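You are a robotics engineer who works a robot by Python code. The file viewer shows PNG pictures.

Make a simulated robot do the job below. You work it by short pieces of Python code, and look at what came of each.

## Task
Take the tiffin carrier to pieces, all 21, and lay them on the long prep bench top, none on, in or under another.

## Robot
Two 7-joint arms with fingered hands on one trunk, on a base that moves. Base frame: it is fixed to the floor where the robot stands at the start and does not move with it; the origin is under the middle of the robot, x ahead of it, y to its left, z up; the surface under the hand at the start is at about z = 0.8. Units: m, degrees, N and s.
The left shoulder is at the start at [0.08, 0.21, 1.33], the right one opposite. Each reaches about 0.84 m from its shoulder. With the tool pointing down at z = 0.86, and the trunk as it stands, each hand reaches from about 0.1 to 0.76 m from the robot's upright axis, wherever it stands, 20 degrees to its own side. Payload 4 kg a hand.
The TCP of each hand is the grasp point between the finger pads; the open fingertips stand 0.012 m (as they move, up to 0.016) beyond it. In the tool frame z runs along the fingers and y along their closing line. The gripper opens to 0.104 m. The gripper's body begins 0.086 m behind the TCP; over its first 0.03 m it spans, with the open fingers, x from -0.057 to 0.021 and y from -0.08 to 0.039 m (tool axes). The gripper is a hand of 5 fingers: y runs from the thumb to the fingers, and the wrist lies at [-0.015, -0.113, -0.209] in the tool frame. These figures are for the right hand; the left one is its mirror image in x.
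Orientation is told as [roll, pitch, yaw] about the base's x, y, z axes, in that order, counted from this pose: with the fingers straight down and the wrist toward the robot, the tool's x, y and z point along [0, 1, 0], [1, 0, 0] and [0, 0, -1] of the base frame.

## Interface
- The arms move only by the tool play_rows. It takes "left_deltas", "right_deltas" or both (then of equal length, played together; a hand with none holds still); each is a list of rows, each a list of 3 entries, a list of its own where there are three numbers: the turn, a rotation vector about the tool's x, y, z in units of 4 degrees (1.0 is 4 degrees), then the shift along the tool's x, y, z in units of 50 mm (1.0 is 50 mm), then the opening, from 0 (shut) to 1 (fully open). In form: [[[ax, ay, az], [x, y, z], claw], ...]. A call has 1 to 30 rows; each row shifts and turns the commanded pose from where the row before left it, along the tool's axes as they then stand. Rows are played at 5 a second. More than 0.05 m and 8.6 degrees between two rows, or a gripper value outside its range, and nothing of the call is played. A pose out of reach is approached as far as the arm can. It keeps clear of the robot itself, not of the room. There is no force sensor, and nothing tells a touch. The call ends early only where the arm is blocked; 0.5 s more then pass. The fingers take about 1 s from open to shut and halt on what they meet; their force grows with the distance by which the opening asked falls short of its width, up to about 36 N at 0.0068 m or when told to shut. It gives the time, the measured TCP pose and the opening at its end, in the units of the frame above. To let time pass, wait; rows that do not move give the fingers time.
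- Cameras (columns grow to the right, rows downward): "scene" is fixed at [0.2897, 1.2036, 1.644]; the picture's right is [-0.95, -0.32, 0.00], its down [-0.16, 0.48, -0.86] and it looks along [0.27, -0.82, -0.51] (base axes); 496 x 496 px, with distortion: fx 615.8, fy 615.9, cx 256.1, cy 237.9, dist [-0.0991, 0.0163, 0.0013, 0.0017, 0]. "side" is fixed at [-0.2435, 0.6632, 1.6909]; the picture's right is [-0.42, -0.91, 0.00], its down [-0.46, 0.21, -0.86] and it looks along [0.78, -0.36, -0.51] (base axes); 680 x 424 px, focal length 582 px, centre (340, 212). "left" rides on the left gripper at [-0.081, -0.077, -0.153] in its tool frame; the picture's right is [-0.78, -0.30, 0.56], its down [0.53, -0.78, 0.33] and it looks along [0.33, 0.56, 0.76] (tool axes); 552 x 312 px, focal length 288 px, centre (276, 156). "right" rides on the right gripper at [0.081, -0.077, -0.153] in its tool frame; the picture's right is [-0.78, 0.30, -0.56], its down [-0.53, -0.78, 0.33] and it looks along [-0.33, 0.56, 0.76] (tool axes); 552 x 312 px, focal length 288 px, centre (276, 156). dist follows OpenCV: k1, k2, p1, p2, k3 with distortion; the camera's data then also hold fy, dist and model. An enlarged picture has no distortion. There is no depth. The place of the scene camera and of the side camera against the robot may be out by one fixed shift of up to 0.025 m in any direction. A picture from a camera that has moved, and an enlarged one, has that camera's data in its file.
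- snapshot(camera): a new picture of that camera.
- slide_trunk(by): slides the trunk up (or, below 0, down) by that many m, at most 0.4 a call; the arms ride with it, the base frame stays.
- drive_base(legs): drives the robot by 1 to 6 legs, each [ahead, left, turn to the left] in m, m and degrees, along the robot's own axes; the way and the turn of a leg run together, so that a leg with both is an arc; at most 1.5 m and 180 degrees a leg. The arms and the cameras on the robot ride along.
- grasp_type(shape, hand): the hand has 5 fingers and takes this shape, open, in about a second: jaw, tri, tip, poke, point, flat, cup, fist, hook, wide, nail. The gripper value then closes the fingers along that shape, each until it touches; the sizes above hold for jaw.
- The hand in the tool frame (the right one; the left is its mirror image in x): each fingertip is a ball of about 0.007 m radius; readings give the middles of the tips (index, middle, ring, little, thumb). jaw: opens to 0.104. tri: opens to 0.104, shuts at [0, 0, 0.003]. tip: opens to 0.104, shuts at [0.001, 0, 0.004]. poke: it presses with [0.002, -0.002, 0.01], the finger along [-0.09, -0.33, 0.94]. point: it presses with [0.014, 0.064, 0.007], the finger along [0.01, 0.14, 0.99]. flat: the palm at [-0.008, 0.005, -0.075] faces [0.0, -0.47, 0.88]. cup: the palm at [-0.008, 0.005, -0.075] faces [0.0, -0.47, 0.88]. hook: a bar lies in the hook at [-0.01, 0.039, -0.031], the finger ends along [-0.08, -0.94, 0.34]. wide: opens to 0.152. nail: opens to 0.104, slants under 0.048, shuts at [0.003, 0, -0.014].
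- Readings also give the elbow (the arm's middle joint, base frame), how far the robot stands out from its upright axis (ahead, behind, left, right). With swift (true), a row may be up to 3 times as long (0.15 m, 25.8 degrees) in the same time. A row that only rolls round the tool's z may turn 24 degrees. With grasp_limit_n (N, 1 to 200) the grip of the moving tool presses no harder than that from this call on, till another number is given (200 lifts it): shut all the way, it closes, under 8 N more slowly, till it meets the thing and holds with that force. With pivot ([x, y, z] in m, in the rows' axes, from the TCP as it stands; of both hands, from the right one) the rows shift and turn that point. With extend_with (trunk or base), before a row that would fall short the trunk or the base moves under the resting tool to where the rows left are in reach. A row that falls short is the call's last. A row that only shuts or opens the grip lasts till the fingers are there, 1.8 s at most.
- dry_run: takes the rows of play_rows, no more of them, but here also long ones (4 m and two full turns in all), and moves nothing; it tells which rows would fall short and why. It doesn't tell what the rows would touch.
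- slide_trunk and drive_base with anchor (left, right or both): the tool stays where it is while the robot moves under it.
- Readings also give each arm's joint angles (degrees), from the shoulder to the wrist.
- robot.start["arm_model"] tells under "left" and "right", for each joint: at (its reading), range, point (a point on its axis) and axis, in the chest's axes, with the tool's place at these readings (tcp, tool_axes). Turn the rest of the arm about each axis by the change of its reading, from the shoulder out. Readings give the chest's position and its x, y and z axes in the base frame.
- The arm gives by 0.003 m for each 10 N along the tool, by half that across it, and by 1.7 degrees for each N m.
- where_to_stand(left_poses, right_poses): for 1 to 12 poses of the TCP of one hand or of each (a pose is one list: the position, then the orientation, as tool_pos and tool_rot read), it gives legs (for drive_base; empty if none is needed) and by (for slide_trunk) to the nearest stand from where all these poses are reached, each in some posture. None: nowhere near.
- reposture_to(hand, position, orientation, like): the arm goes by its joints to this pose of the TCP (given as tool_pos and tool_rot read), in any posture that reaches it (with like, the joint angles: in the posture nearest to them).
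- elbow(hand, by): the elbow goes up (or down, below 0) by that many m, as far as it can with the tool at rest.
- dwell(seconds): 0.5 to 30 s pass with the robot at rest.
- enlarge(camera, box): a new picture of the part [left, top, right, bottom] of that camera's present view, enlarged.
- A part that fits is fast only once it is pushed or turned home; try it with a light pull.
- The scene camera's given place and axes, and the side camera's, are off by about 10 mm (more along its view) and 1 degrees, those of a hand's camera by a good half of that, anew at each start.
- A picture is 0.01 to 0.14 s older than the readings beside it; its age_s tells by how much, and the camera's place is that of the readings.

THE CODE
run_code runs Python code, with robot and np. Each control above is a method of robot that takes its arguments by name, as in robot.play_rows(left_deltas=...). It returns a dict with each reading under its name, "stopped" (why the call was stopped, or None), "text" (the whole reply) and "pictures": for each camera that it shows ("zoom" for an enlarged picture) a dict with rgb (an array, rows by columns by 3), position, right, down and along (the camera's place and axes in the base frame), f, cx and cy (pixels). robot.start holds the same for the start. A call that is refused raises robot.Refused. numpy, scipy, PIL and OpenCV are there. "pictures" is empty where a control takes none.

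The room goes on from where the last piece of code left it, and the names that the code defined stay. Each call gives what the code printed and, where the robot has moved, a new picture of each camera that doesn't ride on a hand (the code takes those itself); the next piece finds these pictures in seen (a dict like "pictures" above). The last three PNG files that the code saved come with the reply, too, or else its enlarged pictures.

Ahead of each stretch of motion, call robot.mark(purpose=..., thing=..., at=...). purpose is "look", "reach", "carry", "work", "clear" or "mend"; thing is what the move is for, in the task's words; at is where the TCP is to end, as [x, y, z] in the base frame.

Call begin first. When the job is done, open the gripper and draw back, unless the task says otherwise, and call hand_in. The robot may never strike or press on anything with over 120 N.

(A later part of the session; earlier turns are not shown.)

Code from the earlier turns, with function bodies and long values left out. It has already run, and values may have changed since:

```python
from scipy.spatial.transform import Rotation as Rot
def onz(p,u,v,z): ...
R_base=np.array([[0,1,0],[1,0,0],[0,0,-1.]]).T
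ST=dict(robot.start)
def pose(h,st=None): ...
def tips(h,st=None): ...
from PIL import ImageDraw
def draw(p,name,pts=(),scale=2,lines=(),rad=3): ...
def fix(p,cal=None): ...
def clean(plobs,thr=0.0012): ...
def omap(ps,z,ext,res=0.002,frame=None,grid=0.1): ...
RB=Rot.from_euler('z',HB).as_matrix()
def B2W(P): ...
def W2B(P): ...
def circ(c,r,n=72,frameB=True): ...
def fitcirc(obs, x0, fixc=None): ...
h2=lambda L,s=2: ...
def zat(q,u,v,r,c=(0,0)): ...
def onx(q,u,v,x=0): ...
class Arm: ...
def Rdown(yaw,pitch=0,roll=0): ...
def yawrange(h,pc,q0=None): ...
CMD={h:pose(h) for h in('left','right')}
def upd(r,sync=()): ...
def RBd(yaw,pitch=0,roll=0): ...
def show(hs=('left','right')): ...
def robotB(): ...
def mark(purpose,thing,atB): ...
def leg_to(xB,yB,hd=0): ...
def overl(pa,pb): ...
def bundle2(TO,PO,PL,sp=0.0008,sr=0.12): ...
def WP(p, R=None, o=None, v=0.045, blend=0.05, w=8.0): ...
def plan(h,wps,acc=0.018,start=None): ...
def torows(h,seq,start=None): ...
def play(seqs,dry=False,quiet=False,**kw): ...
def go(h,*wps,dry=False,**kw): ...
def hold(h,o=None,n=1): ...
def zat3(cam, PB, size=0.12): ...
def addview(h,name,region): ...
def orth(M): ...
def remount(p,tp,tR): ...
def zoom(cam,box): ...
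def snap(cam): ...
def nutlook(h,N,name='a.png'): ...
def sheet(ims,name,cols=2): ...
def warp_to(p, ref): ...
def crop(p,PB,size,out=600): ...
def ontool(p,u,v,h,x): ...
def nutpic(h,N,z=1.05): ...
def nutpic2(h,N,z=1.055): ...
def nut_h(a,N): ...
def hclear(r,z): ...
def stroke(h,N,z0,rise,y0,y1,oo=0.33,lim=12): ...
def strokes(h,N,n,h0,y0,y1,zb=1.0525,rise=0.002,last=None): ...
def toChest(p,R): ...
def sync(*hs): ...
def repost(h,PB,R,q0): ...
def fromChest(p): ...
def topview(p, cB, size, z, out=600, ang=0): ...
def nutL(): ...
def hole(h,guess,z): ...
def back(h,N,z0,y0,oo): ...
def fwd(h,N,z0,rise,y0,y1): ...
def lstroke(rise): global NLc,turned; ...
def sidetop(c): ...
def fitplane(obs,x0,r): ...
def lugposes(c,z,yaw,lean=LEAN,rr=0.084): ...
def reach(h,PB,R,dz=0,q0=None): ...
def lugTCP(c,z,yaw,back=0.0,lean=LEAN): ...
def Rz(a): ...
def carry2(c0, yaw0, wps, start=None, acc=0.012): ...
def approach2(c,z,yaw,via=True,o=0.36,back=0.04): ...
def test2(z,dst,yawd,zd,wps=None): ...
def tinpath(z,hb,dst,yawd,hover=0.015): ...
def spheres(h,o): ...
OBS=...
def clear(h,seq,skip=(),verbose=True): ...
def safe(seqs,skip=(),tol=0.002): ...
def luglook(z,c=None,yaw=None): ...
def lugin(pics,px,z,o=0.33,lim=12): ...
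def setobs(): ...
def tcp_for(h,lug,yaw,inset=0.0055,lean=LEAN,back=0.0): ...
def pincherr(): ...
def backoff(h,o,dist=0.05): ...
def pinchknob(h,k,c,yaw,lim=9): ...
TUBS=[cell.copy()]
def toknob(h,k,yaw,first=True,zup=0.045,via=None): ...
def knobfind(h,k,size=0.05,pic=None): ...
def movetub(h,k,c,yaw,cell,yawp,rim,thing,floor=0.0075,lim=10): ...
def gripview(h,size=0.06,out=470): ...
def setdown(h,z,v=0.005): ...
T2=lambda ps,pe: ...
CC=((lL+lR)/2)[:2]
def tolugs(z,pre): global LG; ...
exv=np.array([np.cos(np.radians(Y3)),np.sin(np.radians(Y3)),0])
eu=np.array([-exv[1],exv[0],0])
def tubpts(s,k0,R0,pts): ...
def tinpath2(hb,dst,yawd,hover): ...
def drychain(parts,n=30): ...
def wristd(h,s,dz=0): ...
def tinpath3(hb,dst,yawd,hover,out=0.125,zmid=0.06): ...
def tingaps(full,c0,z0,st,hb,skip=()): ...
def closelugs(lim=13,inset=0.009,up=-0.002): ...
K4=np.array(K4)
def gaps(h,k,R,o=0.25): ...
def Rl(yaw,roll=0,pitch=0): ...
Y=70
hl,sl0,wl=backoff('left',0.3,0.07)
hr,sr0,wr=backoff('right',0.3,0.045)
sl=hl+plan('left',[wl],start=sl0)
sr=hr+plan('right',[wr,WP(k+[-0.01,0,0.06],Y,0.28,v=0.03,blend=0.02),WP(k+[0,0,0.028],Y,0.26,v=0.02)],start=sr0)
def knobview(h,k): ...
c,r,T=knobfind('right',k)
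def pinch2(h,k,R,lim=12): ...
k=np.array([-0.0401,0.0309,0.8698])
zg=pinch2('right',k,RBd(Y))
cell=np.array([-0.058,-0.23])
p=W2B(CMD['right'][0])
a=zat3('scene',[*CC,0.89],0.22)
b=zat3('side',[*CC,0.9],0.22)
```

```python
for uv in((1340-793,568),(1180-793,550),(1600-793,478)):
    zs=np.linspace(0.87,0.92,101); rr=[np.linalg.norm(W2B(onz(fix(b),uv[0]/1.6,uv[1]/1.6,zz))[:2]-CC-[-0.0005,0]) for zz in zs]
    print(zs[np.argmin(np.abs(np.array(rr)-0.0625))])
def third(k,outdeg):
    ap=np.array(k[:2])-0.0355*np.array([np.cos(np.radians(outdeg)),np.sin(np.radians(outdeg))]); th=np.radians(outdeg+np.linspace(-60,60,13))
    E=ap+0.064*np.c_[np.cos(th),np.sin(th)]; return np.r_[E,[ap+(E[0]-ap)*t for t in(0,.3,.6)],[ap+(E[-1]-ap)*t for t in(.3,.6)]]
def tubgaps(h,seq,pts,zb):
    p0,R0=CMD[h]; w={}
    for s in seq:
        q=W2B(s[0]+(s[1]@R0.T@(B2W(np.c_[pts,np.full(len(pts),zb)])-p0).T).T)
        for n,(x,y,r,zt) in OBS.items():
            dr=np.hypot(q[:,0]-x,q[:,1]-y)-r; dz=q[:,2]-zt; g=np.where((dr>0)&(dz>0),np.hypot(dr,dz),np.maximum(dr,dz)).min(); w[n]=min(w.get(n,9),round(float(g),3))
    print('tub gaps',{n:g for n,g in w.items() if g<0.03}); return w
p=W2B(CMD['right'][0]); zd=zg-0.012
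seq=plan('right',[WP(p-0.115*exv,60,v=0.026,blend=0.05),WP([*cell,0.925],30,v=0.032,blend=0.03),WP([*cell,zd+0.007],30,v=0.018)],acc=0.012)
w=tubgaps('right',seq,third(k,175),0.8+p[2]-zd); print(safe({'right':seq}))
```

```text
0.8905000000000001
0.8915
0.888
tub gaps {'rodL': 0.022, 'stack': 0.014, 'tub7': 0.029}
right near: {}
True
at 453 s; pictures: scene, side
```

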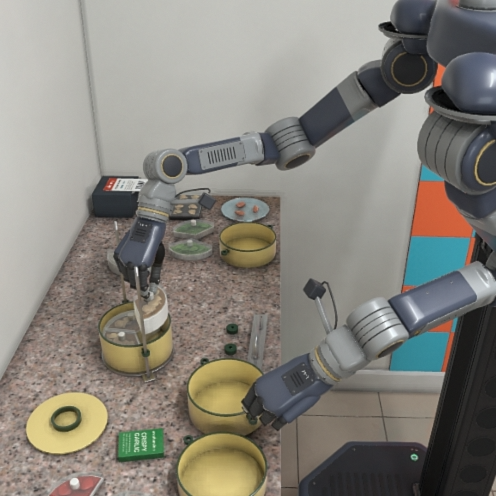

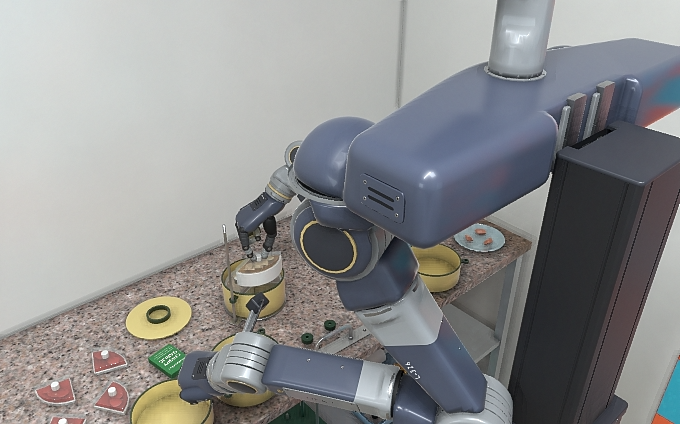

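```python
play({'right':seq},quiet=True); dd=np.linalg.norm(tips('right')[0]-tips('right')[4]); print(dd); assert dd>0.018
setdown('right',zd)
TUBS.append(cell.copy()); OBS['t4a']=(*cell,0.055,0.847); OBS['t4ak']=(*cell,0.007,0.859)
im1=draw(fix(snap('right')),None,[],1.6)
def handgap(sl,sr):
    N=max(len(sl),len(sr)); g=[]
    for i in range(N):
        A=sl[min(i,len(sl)-1)];B_=sr[min(i,len(sr)-1)]; SA=spheres('left',max(A[2],.12));SB=spheres('right',max(B_[2],.12))
        XA=A[0]+SA[:,:3]@A[1].T;XB=B_[0]+SB[:,:3]@B_[1].T; g.append((np.linalg.norm(XA[:,None]-XB[None],axis=2)-SA[:,3,None]-SB[None,:,3]).min())
    return round(min(g),3),int(np.argmin(g))
k=K4[1]; R1=Rl(-15,20); zb=-RB.T@R1[:,2]
sync('left'); pL=W2B(CMD['left'][0])
sl=plan('left',[WP(k-0.14*exv+[0,0.0,0.085],R1,0.27,v=0.04,blend=0.05),WP(k+[0,-0.005,0.06],R1,0.27,v=0.03,blend=0.02),WP(k+[0,0,0.028],R1,0.26,v=0.02)])
p,R=CMD['right']
sr=hold('right',0.27)+plan('right',[WP(W2B(p)+[0,0,0.05],None,0.28,v=0.025)],start=(p,R,0.27))
print(handgap(sl,sr), safe({'left':sl,'right':sr},skip=('t4a','t4ak')))
sheet([im1],'a.png',1)
```

```text
0.022934907891683357
set down from 0.8720 to [-0.0592 -0.2296  0.8592] aim 0.8602
left near: {'stack': (0.0112, 14, 0)}
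right near: {}
(np.float64(0.05), 9) True
at 458 s; pictures: scene, side, a.png
```

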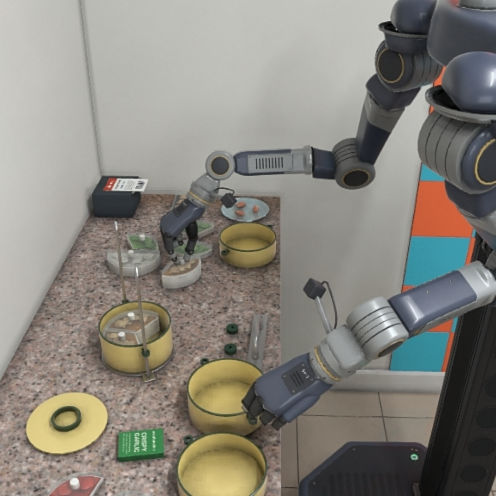

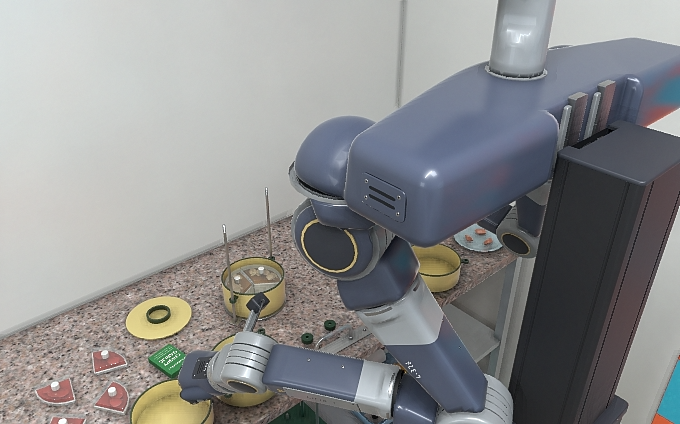

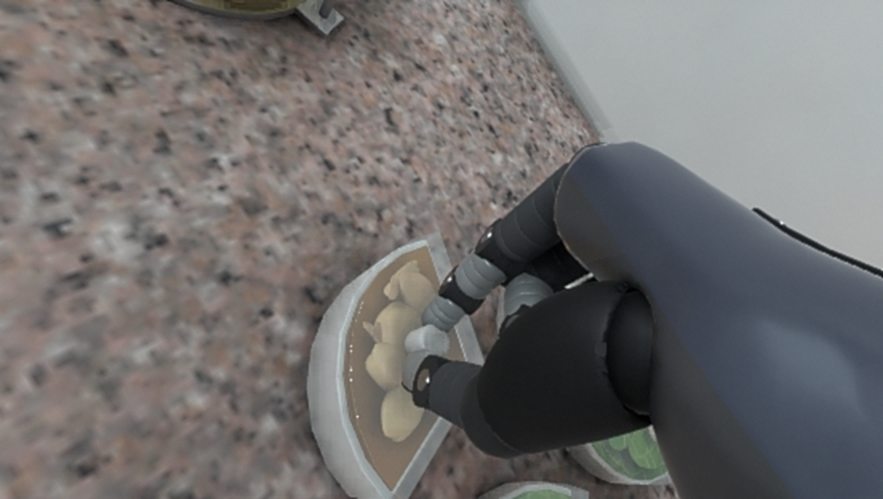

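```python
mark('reach','second tub of the bottom tin',k)
play({'left':sl,'right':sr})
c,r,T=knobfind('left',k); print(c,r,np.round((c-k[:2])*1000,1))
c0,r,T0=knobfind('left',K4[0]); print(c0,r,np.round((c0-K4[0][:2])*1000,1))
sheet([T,T0,draw(fix(snap('left')),None,[],1.6)],'a.png',3)
```

```text
15 rows, t 461.8
left B [0.0151 0.056  0.8991] rpy [ 19.6  -0.2 -14.8] w 0.0255 err mm [-0.1  0.3  1.3] deg [-0.4 -0.1  0.1] q [-1.4, 38.4, -42.0, 59.3, -7.8, -62.1, 23.4]
right B [-0.0598 -0.2316  0.9082] rpy [-0.   0.3 29.6] w 0.0287 err mm [-1.8 -1.6  2.8] deg [-0.1  0.3 -0.3] q [52.1, 31.0, -58.5, 79.8, 42.1, -62.9, -27.1]
[0.0151 0.0567] 0.006356099432828282 [-0.  1.]
[ 0.0093 -0.0051] 0.006425729530566937 [-0.3  0.8]
at 462 s; pictures: scene, side, a.png
```

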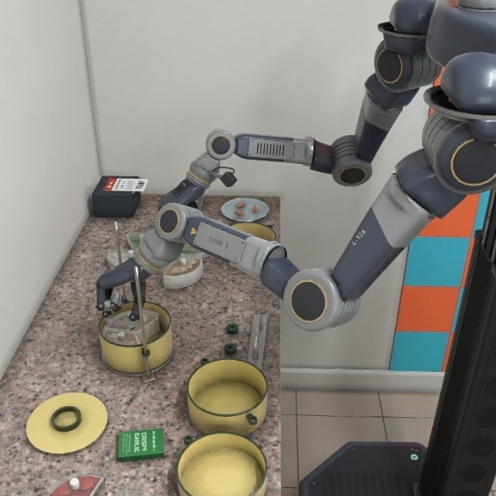

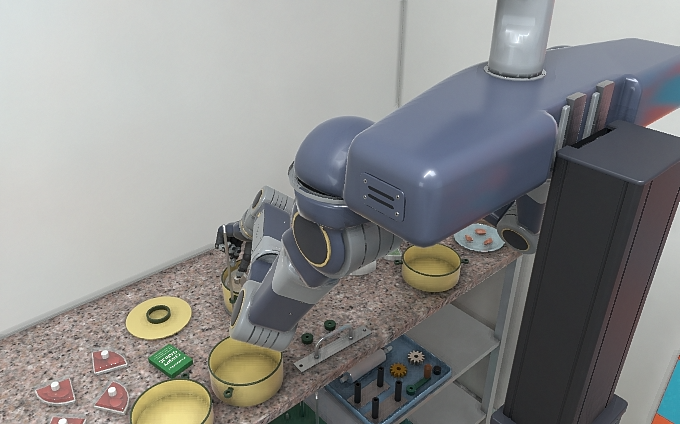

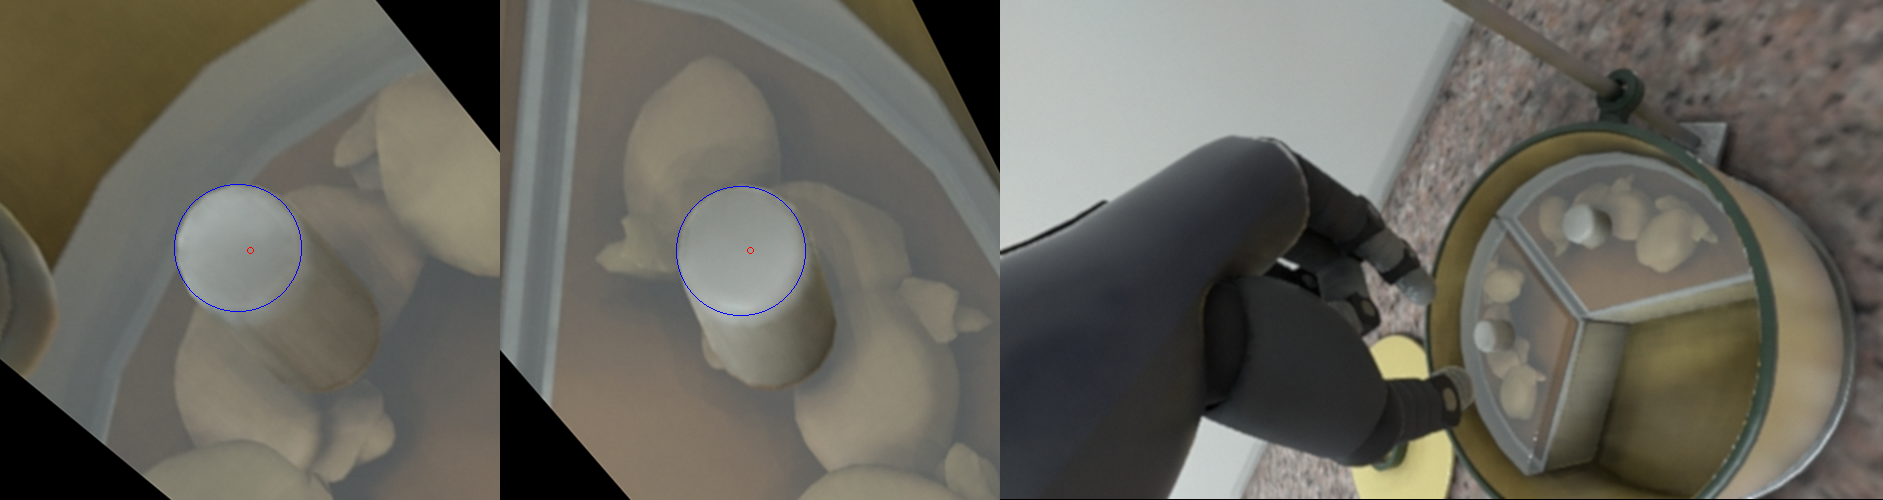

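```python
k=np.array([0.0151,0.0565,0.8698]); K4[0,:2]=[0.0093,-0.0052]
zg=pinch2('left',k,R1); zd=zg-0.0125; cell=np.array([-0.048,0.6]); R2=Rl(20,20)
p=W2B(CMD['left'][0]); p1=p+[0,0,0.082]
sl=hold('left')+plan('left',[WP(p1,None,v=0.018,blend=0.008),WP(p1-0.19*exv-0.012*eu,None,v=0.028,blend=0.07),WP([-0.14,0.3,0.95],Rl(5,20),v=0.036,blend=0.1),WP([*cell,0.925],R2,v=0.036,blend=0.035),WP([*cell,zd+0.006],R2,v=0.018)],acc=0.012)
w=tubgaps('left',sl,third(k,56),0.8+p[2]-zd)
w=tubgaps('left',sl[7:],third(k,56),0.8+p[2]-zd)
k0=K4[0]; R0k=Rl(20,-20); sync('right'); pR=W2B(CMD['right'][0])
sr=hold('right',None,14)+plan('right',[WP(k0-0.15*exv+[0,0,0.08]+0.01*eu,R0k,0.27,v=0.035,blend=0.05),WP(k0+[0,0,0.06]+0.008*eu,R0k,0.27,v=0.03,blend=0.02),WP(k0+[0,0,0.028],R0k,0.26,v=0.02)])
print(len(sl),len(sr),handgap(sl,sr)); print(safe({'left':sl,'right':sr},skip=('stack',)))
```

```text
before closing, knob from pinch mm [-1.   3.4  1. ]
tip gap 0.030133536135010793 [ 0.0014 -0.0003 -0.0024]
tub gaps {'rodL': 0.017, 'stack': -0.065, 'half0': 0.013}
tub gaps {'stack': 0.017, 'half0': 0.013}
32 27 (np.float64(0.038), 9)
left near: {}
right near: {}
True
at 464 s; pictures: scene, side
```

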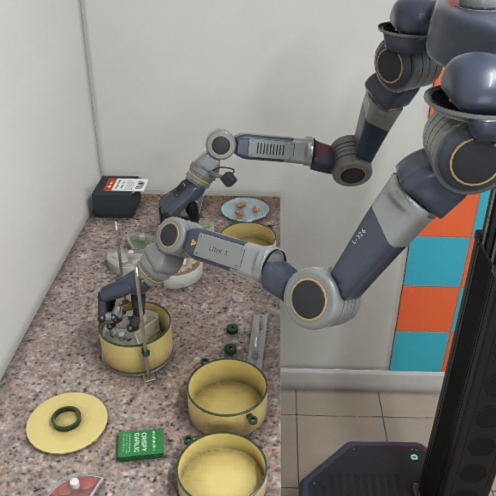

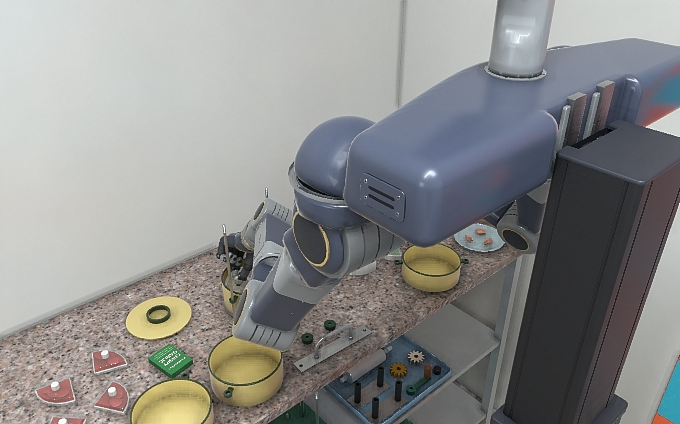

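```python
mark('carry','second tub of the bottom tin',[*cell,zd])
play({'left':hold('left')+plan('left',[WP(p1,None,v=0.018)])},quiet=True)
dd=np.linalg.norm(tips('left')[0]-tips('left')[4]); print(dd); assert 0.018<dd<0.029
sl=plan('left',[WP(p1-0.19*exv-0.012*eu,None,v=0.028,blend=0.07),WP([-0.14,0.3,0.95],Rl(5,20),v=0.036,blend=0.1),WP([*cell,0.925],R2,v=0.036,blend=0.035),WP([*cell,zd+0.006],R2,v=0.018)],acc=0.012)
sr=sr[5:]; print(len(sl),len(sr),handgap(sl,sr)); assert safe({'left':sl,'right':sr},skip=('stack',))
play({'left':sl,'right':sr})
dd=np.linalg.norm(tips('left')[0]-tips('left')[4]); print(dd)
c,r,T=knobfind('right',k0); print(c,r,np.round((c-k0[:2])*1000,1))
sheet([draw(fix(snap('left')),None,[],1.6),T,draw(fix(snap('right')),None,[],1.6)],'a.png',2)
```

```text
0.013830762813380854
Traceback (most recent call last):
  File "code127", line 3, in <module>
    dd=np.linalg.norm(tips('left')[0]-tips('left')[4]); print(dd); assert 0.018<dd<0.029
                                                                          ^^^^^^^^^^^^^^
AssertionError
at 465 s; pictures: scene, side
```

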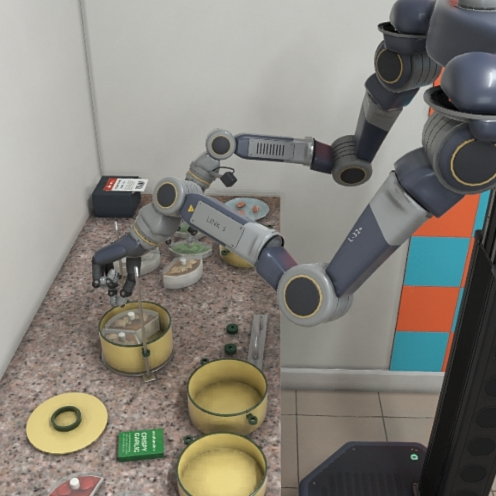

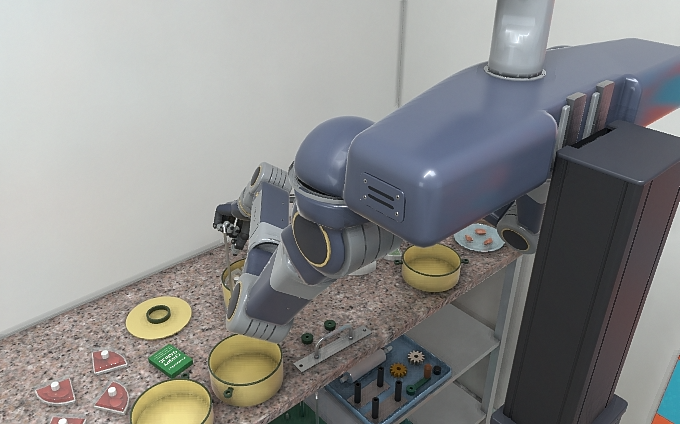

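```python
c,r,T=knobfind('left',k); print(c,r,np.round((c-k[:2])*1000,1))
print(ST['left_fingertips'],ST['left_grip_width'])
a=zat3('scene',[*CC,0.89],0.22)
sheet([T,draw(fix(snap('left')),None,[],1.6),draw(fix(a),None,[B2W(k),B2W(k0)],1.5)],'a.png',2)
```

```text
[0.0146 0.0581] 0.00648459713474939 [-0.5  1.6]
[[-0.0018, 0.0041, 0.0038], [0.0086, -0.0044, -0.0479], [0.0247, -0.0063, -0.0543], [0.036, -0.008, -0.0619], [0.0, -0.0096, 0.0032]] 0.0001
at 465 s; pictures: a.png
```

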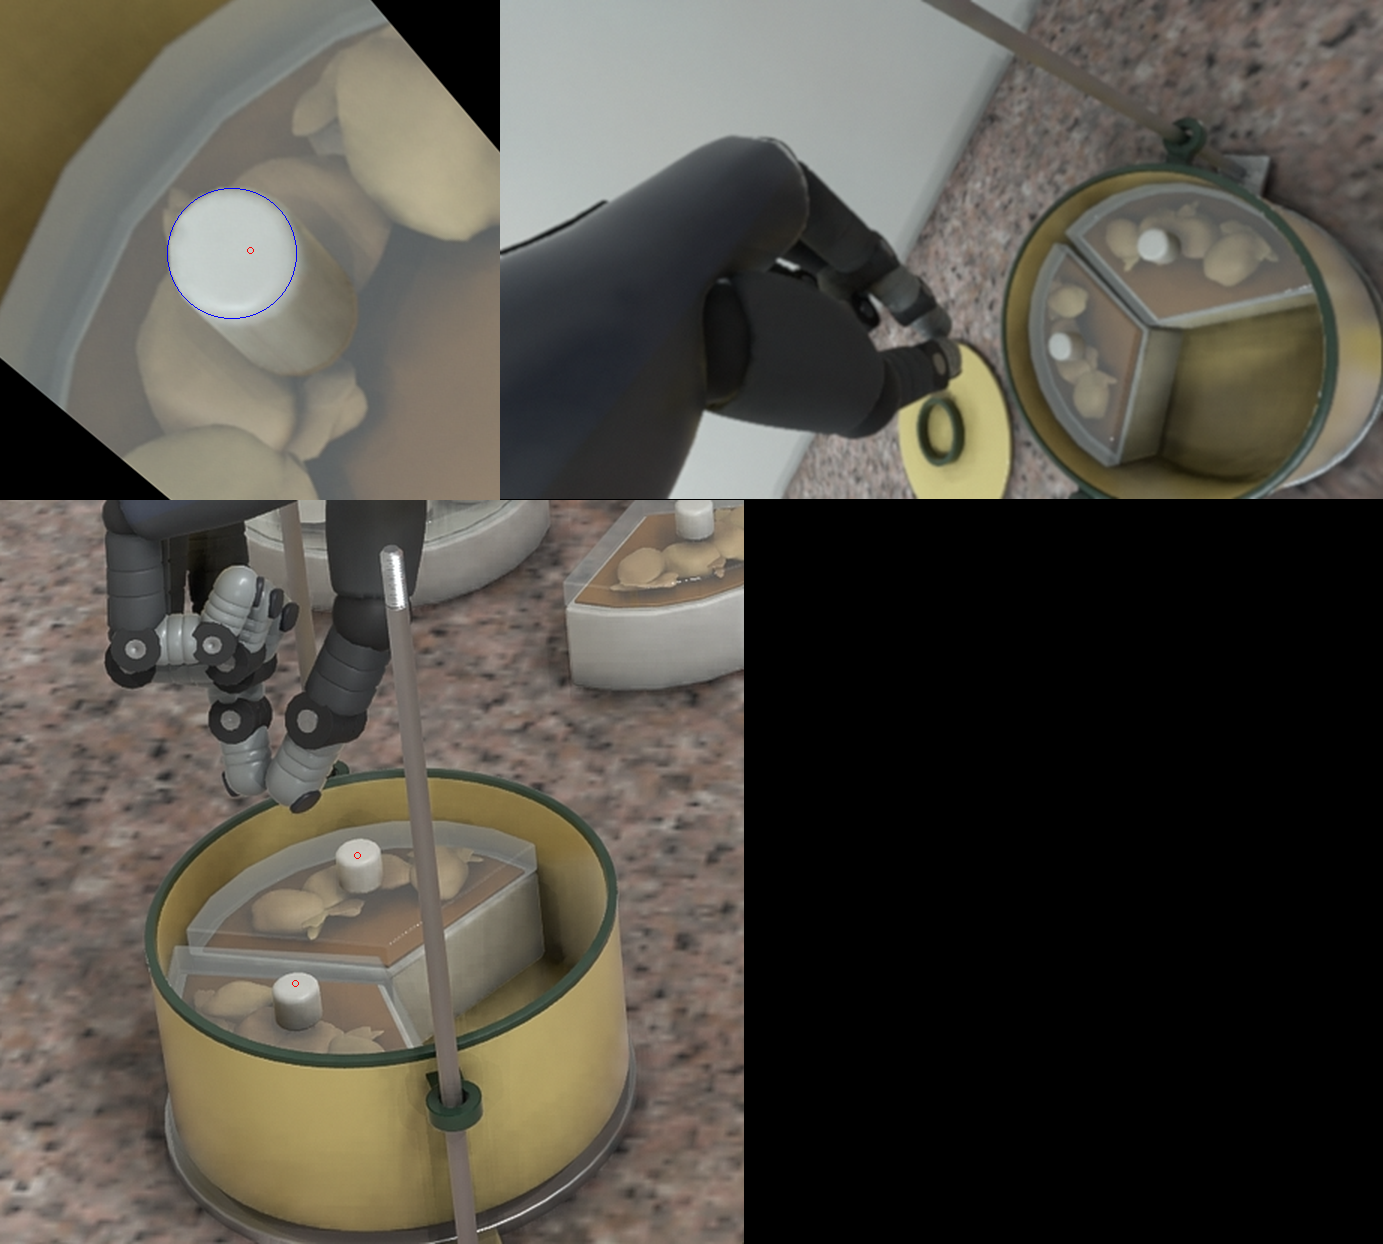

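```python
k=np.array([0.0145,0.0573,0.8698]); h='left'
mark('mend','second tub of the bottom tin',k)
sync(h); aim=B2W(k-[0,0,0.0045]); tgt=aim-R1@np.array([-0.0005,0,0.003])
play({h:plan(h,[WP(W2B(tgt)+[0,0,0.03],R1,0.25,v=0.018,blend=0.005),WP(W2B(tgt),R1,0.25,v=0.012)])})
e=aim-tips(h)[[0,4]].mean(0); print(np.round(e@R1*1000,1), 'tcp',np.round((tgt-pose(h)[0])@R1*1000,1),ST['left_fingertips'])
a=zat3('scene',k,0.1); sheet([gripview(h,0.07,600),draw(fix(a),None,[B2W(k)],1.2)],'a.png',2)
```

```text
6 rows, t 466.8
left B [0.014  0.0562 0.8706] rpy [ 20.2   0.2 -14.8] w 0.024 err mm [-0.4 -0.6  2.3] deg [0.2 0.1 0.1] q [-2.6, 37.8, -42.4, 54.1, -9.6, -57.7, 26.0]
[-0.9  1.2  1.6] tcp [-0.2  0.2  2.4] [[-0.0002, 0.0195, 0.0044], [0.0085, -0.0033, -0.047], [0.0247, -0.0063, -0.0543], [0.036, -0.008, -0.0619], [0.0007, -0.0215, 0.0031]]
at 467 s; pictures: scene, side, a.png
```

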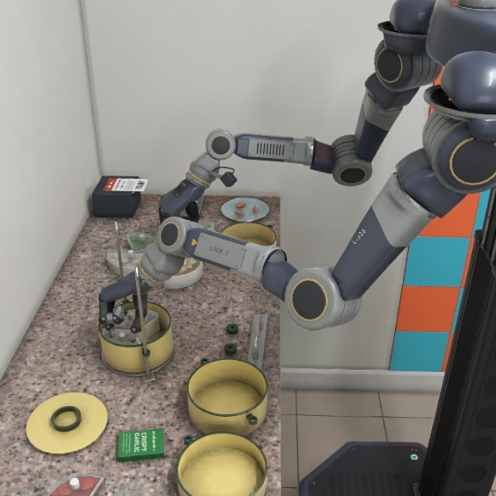

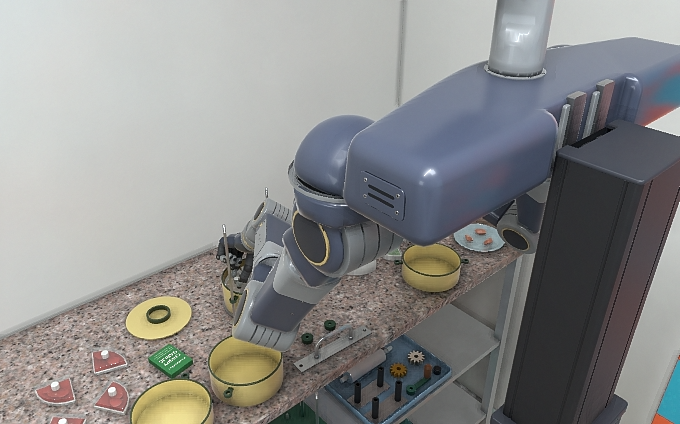

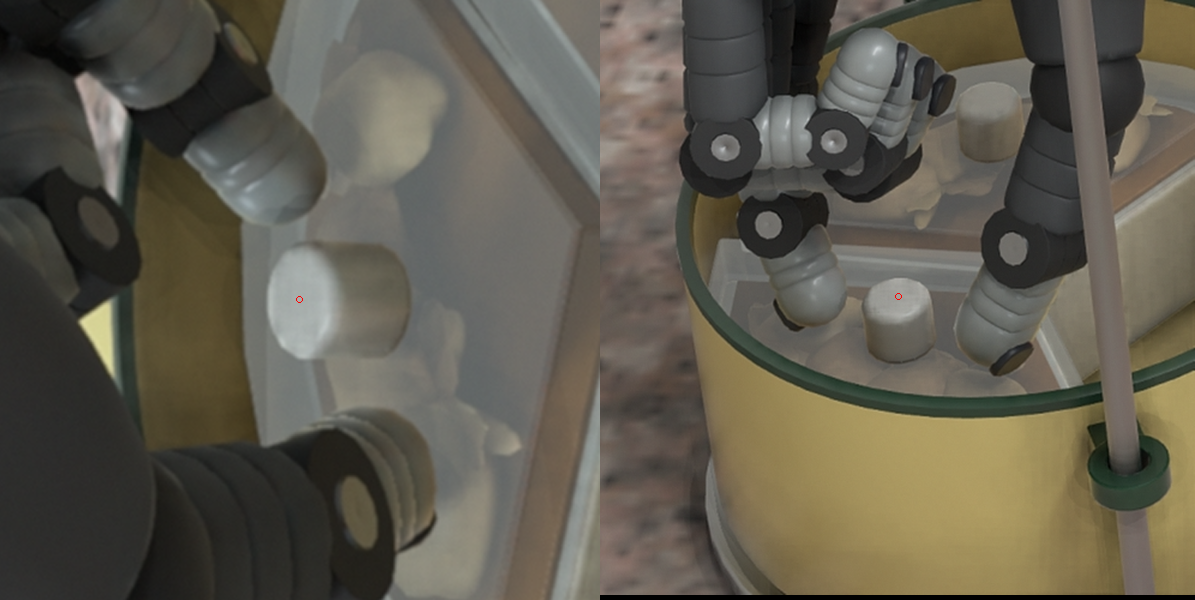

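```python
p=CMD[h][0]+0.9*e
play({h:[(p,R1,0.2),(p,R1,0.0),(p,R1,0.0),(p,R1,0.0)]},grasp_limit_n=12)
print(np.linalg.norm(tips(h)[0]-tips(h)[4]),W2B(tips(h)[[0,4]]).mean(0)-k,ST['left_fingertips'])
a=zat3('scene',k,0.1); sheet([gripview(h,0.07,600),draw(fix(a),None,[B2W(k)],1.2)],'a.png',2)
```

```text
4 rows, t 468.1
left B [0.0155 0.0558 0.8699] rpy [ 20.2   0.1 -14.8] w 0.0192 err mm [ 0.2 -0.4  3.3] deg [0.2 0.  0.1] q [-2.9, 38.0, -42.4, 53.3, -9.6, -57.2, 26.2]
0.0229069858340202 [ 0.0008 -0.0011 -0.0016] [[-0.0005, 0.0111, 0.0019], [0.0094, -0.0037, -0.0562], [0.025, -0.0069, -0.0635], [0.0355, -0.0069, -0.0695], [-0.0001, -0.0118, 0.0015]]
at 468 s; pictures: scene, side, a.png
```

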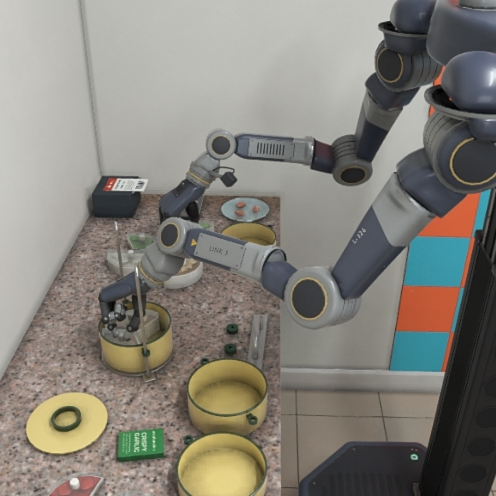

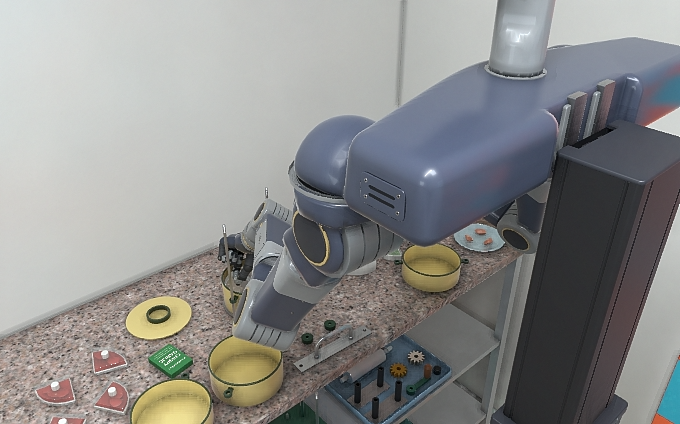

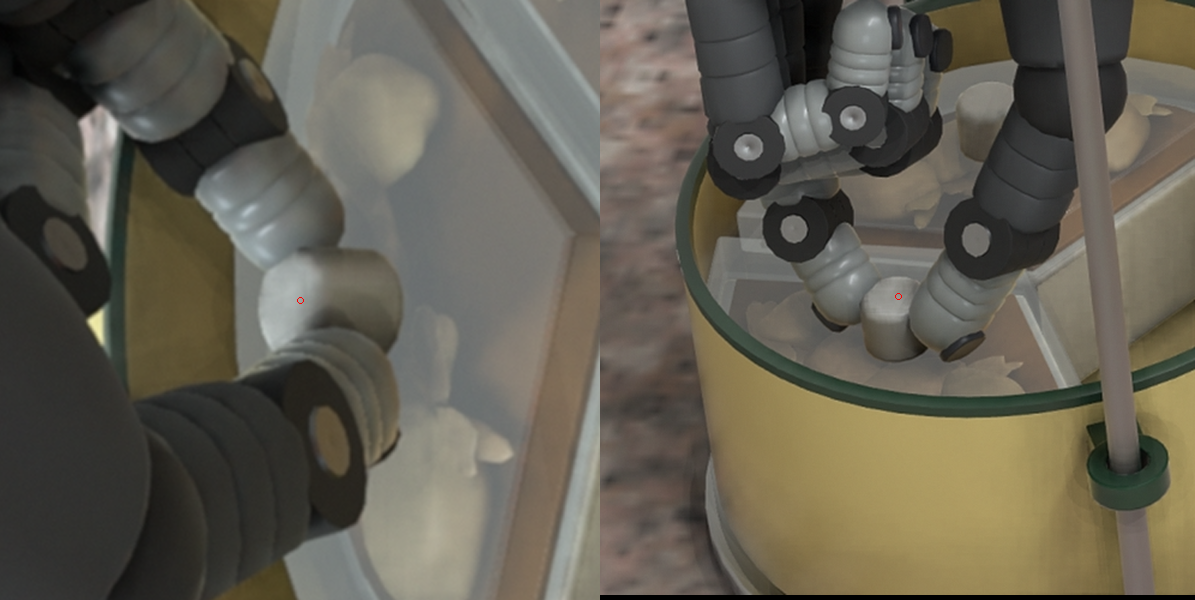

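```python
zg=pose('left')[0][2]; zd=zg-0.0115; p=W2B(pose('left')[0]); p1=p+[0,0,0.081]
mark('carry','second tub of the bottom tin',[*cell,zd])
play({'left':plan('left',[WP(p1,None,v=0.016)])})
dd=np.linalg.norm(tips('left')[0]-tips('left')[4]); print(dd)
a=zat3('scene',k+[0,0,0.06],0.16); sheet([gripview(h,0.07,600),draw(fix(a),None,[],1.2)],'a.png',2)
```

```text
6 rows, t 469.8
left B [0.0136 0.057  0.9501] rpy [ 20.1   0.2 -14.8] w 0.0129 err mm [-1.9  1.2 -0.8] deg [0.1 0.2 0.1] q [-1.1, 40.4, -40.2, 66.3, -6.1, -70.5, 19.3]
0.0244511758408465
at 470 s; pictures: scene, side, a.png
```

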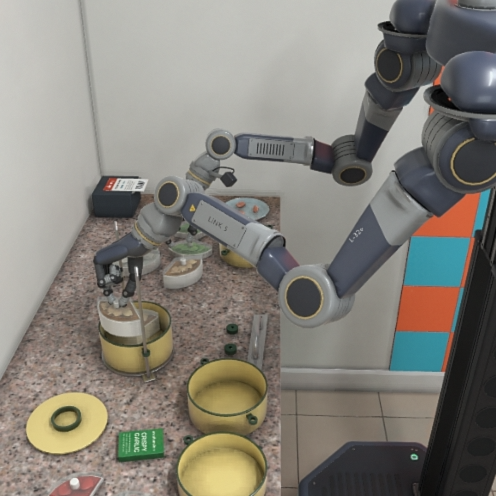

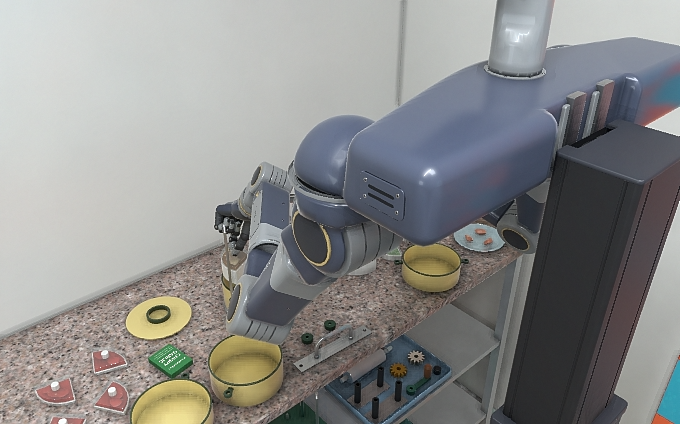

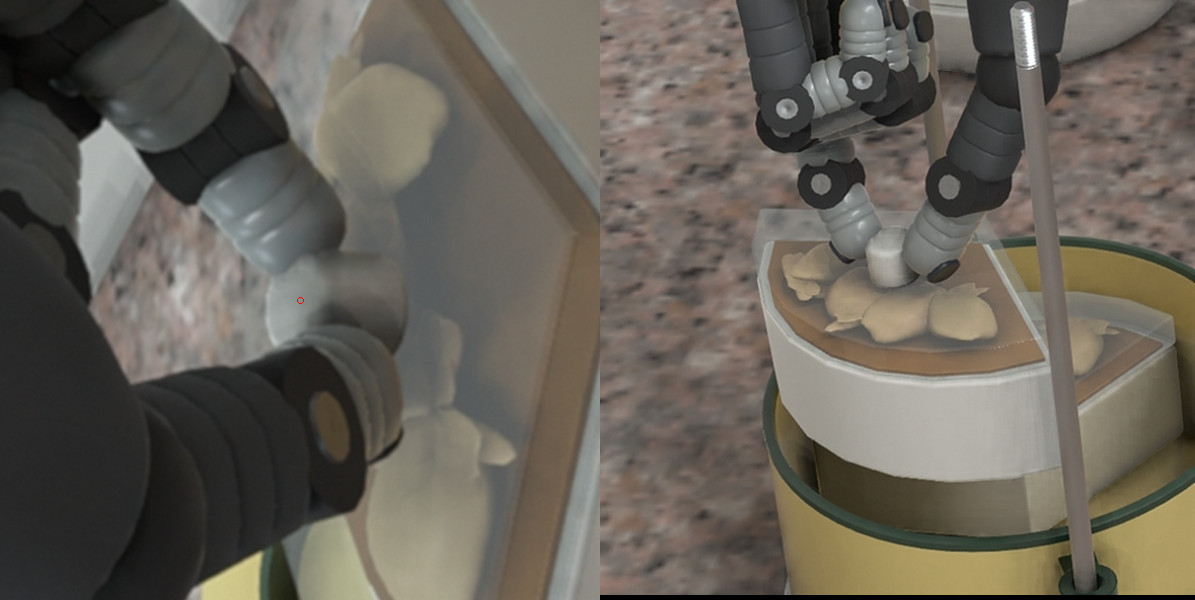

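```python
g0=gripview(h,0.04,600)
sl=plan('left',[WP(p1-0.19*exv-0.012*eu,None,v=0.028,blend=0.07),WP([-0.14,0.3,0.95],Rl(5,20),v=0.036,blend=0.1),WP([*cell,0.925],R2,v=0.036,blend=0.035),WP([*cell,zd+0.006],R2,v=0.018)],acc=0.012)
print([np.round(W2B(s[0]),3).tolist() for s in sl[4:11]])
play({'left':sl[:7]},grasp_limit_n=15)
dd=np.linalg.norm(tips('left')[0]-tips('left')[4]); print(dd)
sheet([g0,gripview(h,0.04,600)],'a.png',2)
```

```text
[[-0.096, -0.004, 0.951], [-0.124, -0.011, 0.951], [-0.147, 0.008, 0.951], [-0.15, 0.043, 0.951], [-0.148, 0.078, 0.951], [-0.147, 0.114, 0.951], [-0.146, 0.149, 0.95]]
7 rows, t 471.7
left B [-0.1483  0.0078  0.9535] rpy [ 19.9   0.2 -12.6] w 0.0115 err mm [-1.1 -0.   2.7] deg [-0.1  0.2  0.1] q [-5.5, 22.0, -47.8, 93.4, -20.8, -89.9, 31.2]
0.022011815009217176
at 472 s; pictures: scene, side, a.png
```

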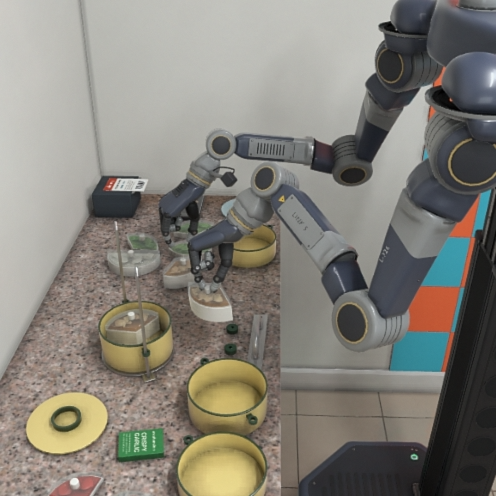

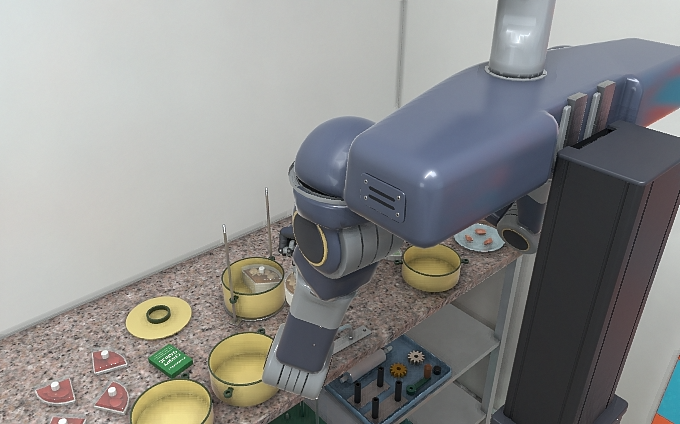

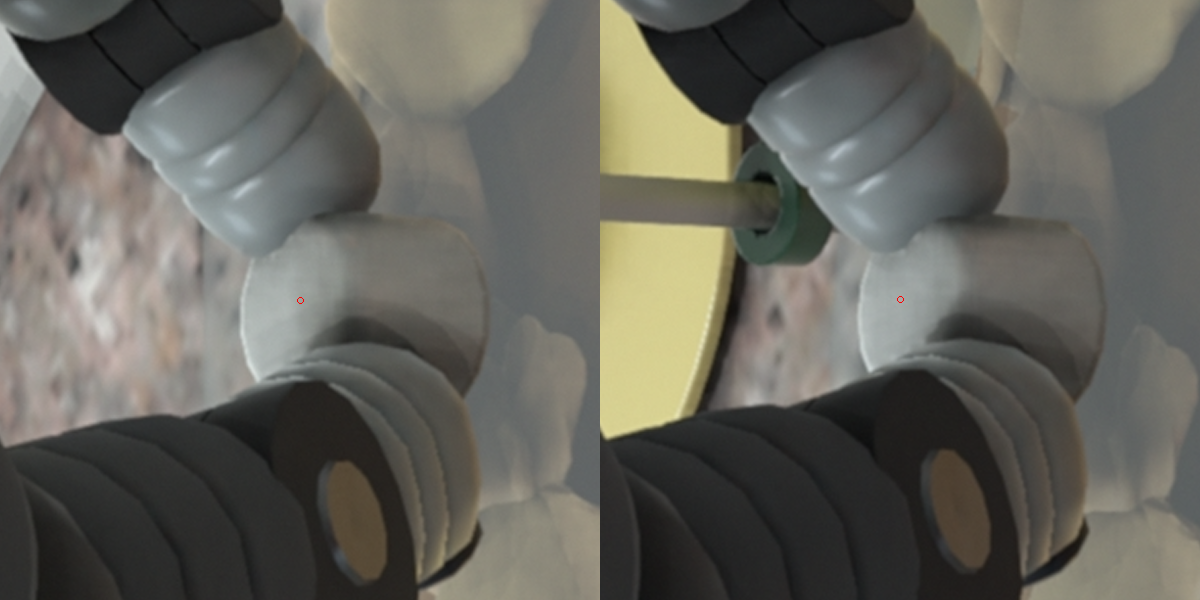

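```python
sl=plan('left',[WP([-0.14,0.3,0.95],Rl(5,20),v=0.036,blend=0.1),WP([*cell,0.925],R2,v=0.036,blend=0.035),WP([*cell,zd+0.007],R2,v=0.018)],acc=0.012)
sr=hold('right',None,5)+plan('right',[WP(k0-0.15*exv+[0,0,0.08]+0.01*eu,R0k,0.27,v=0.035,blend=0.05),WP(k0+[0,0,0.06]+0.008*eu,R0k,0.27,v=0.03,blend=0.02),WP(k0+[0,0,0.028],R0k,0.26,v=0.02)])
print(len(sl),len(sr),handgap(sl,sr)); assert handgap(sl,sr)[0]>0.03; assert safe({'left':sl,'right':sr},skip=('stack',))
play({'left':sl,'right':sr})
dd=np.linalg.norm(tips('left')[0]-tips('left')[4]); print(dd)
c,r,T=knobfind('right',k0); print(c,r,np.round((c-k0[:2])*1000,1))
sheet([draw(fix(snap('left')),None,[],1.6),T,draw(fix(snap('right')),None,[],1.6)],'a.png',2)
```

```text
21 18 (np.float64(0.081), 0)
left near: {}
right near: {}
21 rows, t 476.9
left B [-0.0506  0.5996  0.8643] rpy [20.3  0.1 20.2] w 0.0114 err mm [-2.6 -0.4 -1.1] deg [0.2 0.2 0.1] q [43.6, 42.5, -15.7, 39.6, -0.8, -40.7, -14.3]
right B [ 0.0102 -0.0027  0.8969] rpy [-19.8  -0.1  20.2] w 0.0277 err mm [ 0.9  2.5 -0.9] deg [ 0.2 -0.   0.2] q [-3.1, 45.8, -58.2, 54.6, 1.3, -60.8, 31.7]
0.021925555865245496
[ 0.0103 -0.0085] 0.006670832032063167 [ 1.  -3.3]
at 477 s; pictures: scene, side, a.png
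```

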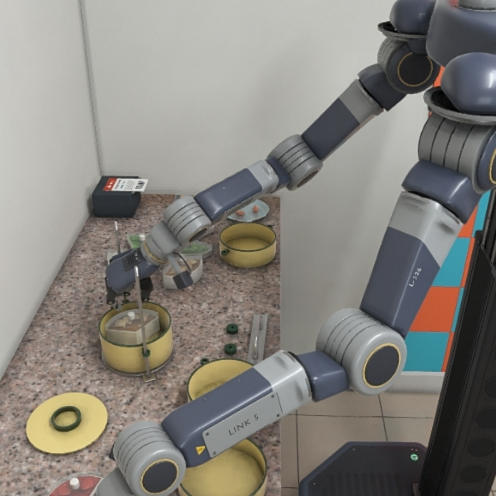

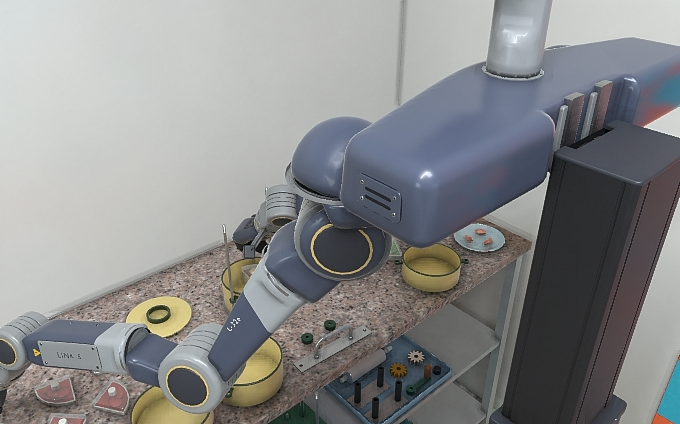

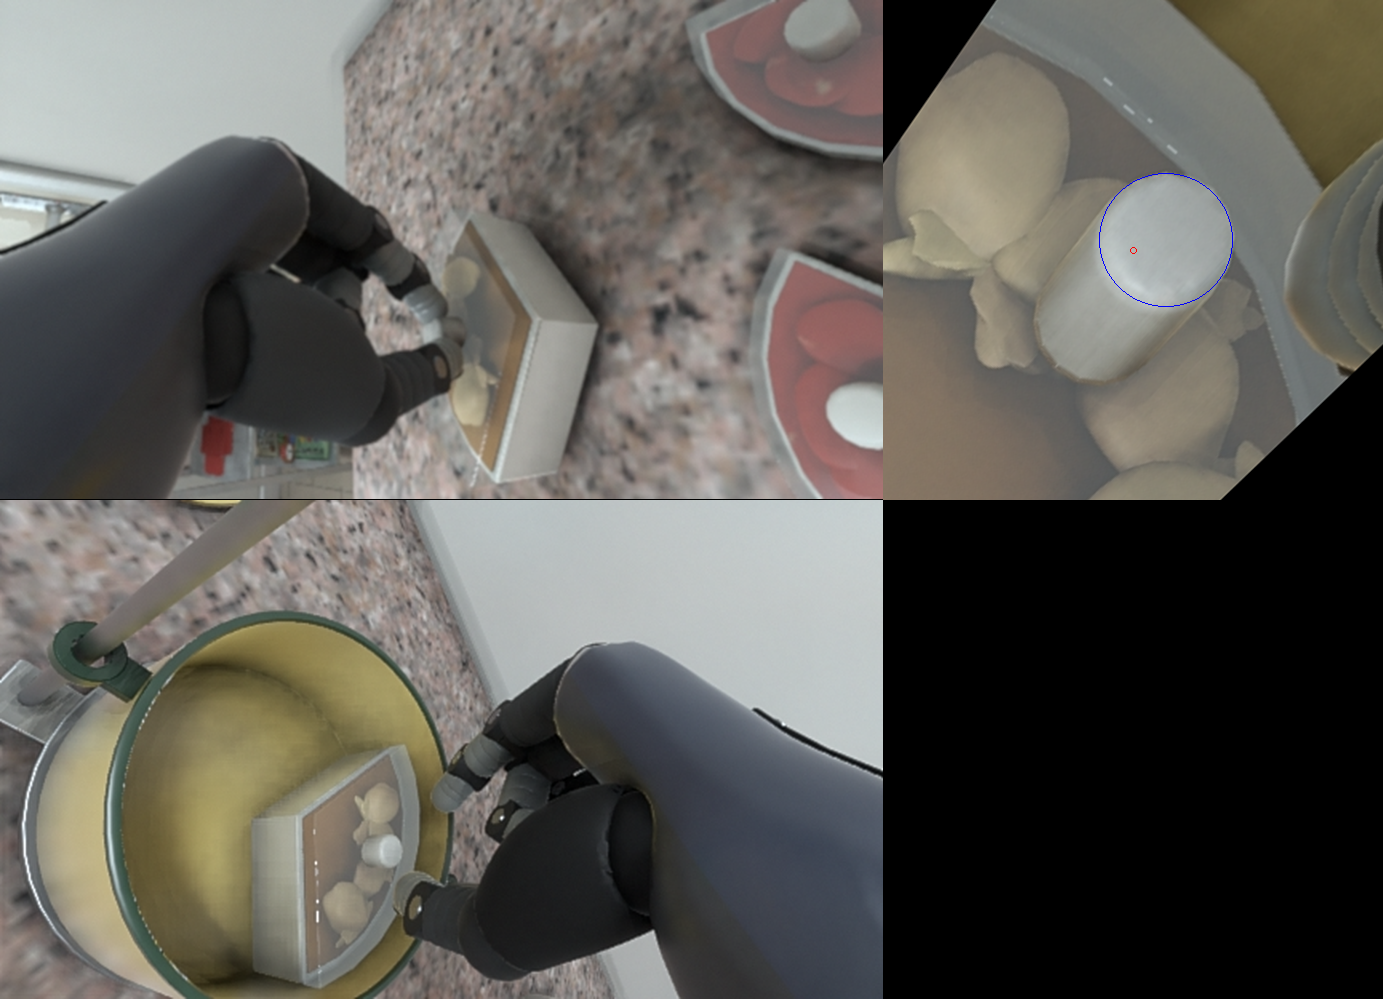

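```python
setdown('left',zd+0.0005)
TUBS.append(cell.copy()); OBS['t4b']=(*cell,0.055,0.847); OBS['t4bk']=(*cell,0.007,0.859)
mark('clear','second tub of the bottom tin',[*cell,0.91])
p,R=CMD['left']
play({'left':hold('left',0.3)+plan('left',[WP(W2B(p)+[0,-0.01,0.055],None,0.32,v=0.025)],start=(p,R,0.3))})
a=zat3('scene',k0,0.1); d=zat3('right',k0,0.09)
sheet([draw(fix(snap('left')),None,[],1.2),draw(fix(a),None,[B2W(k0)],1.2),draw(fix(d),None,[B2W(k0)],1.0)],'a.png',3)
```

```text
set down from 0.8643 to [-0.0508  0.6002  0.8611] aim 0.8589
set down from 0.8611 to [-0.0492  0.6001  0.8619] aim 0.8589
4 rows, t 480.4
left B [-0.0481  0.5915  0.9161] rpy [20.3  0.1 20.2] w 0.0344 err mm [-0.1  1.5  3.3] deg [0.2 0.2 0.1] q [43.8, 41.5, -15.3, 50.7, -0.9, -50.8, -14.9]
at 480 s; pictures: scene, side, a.png
```

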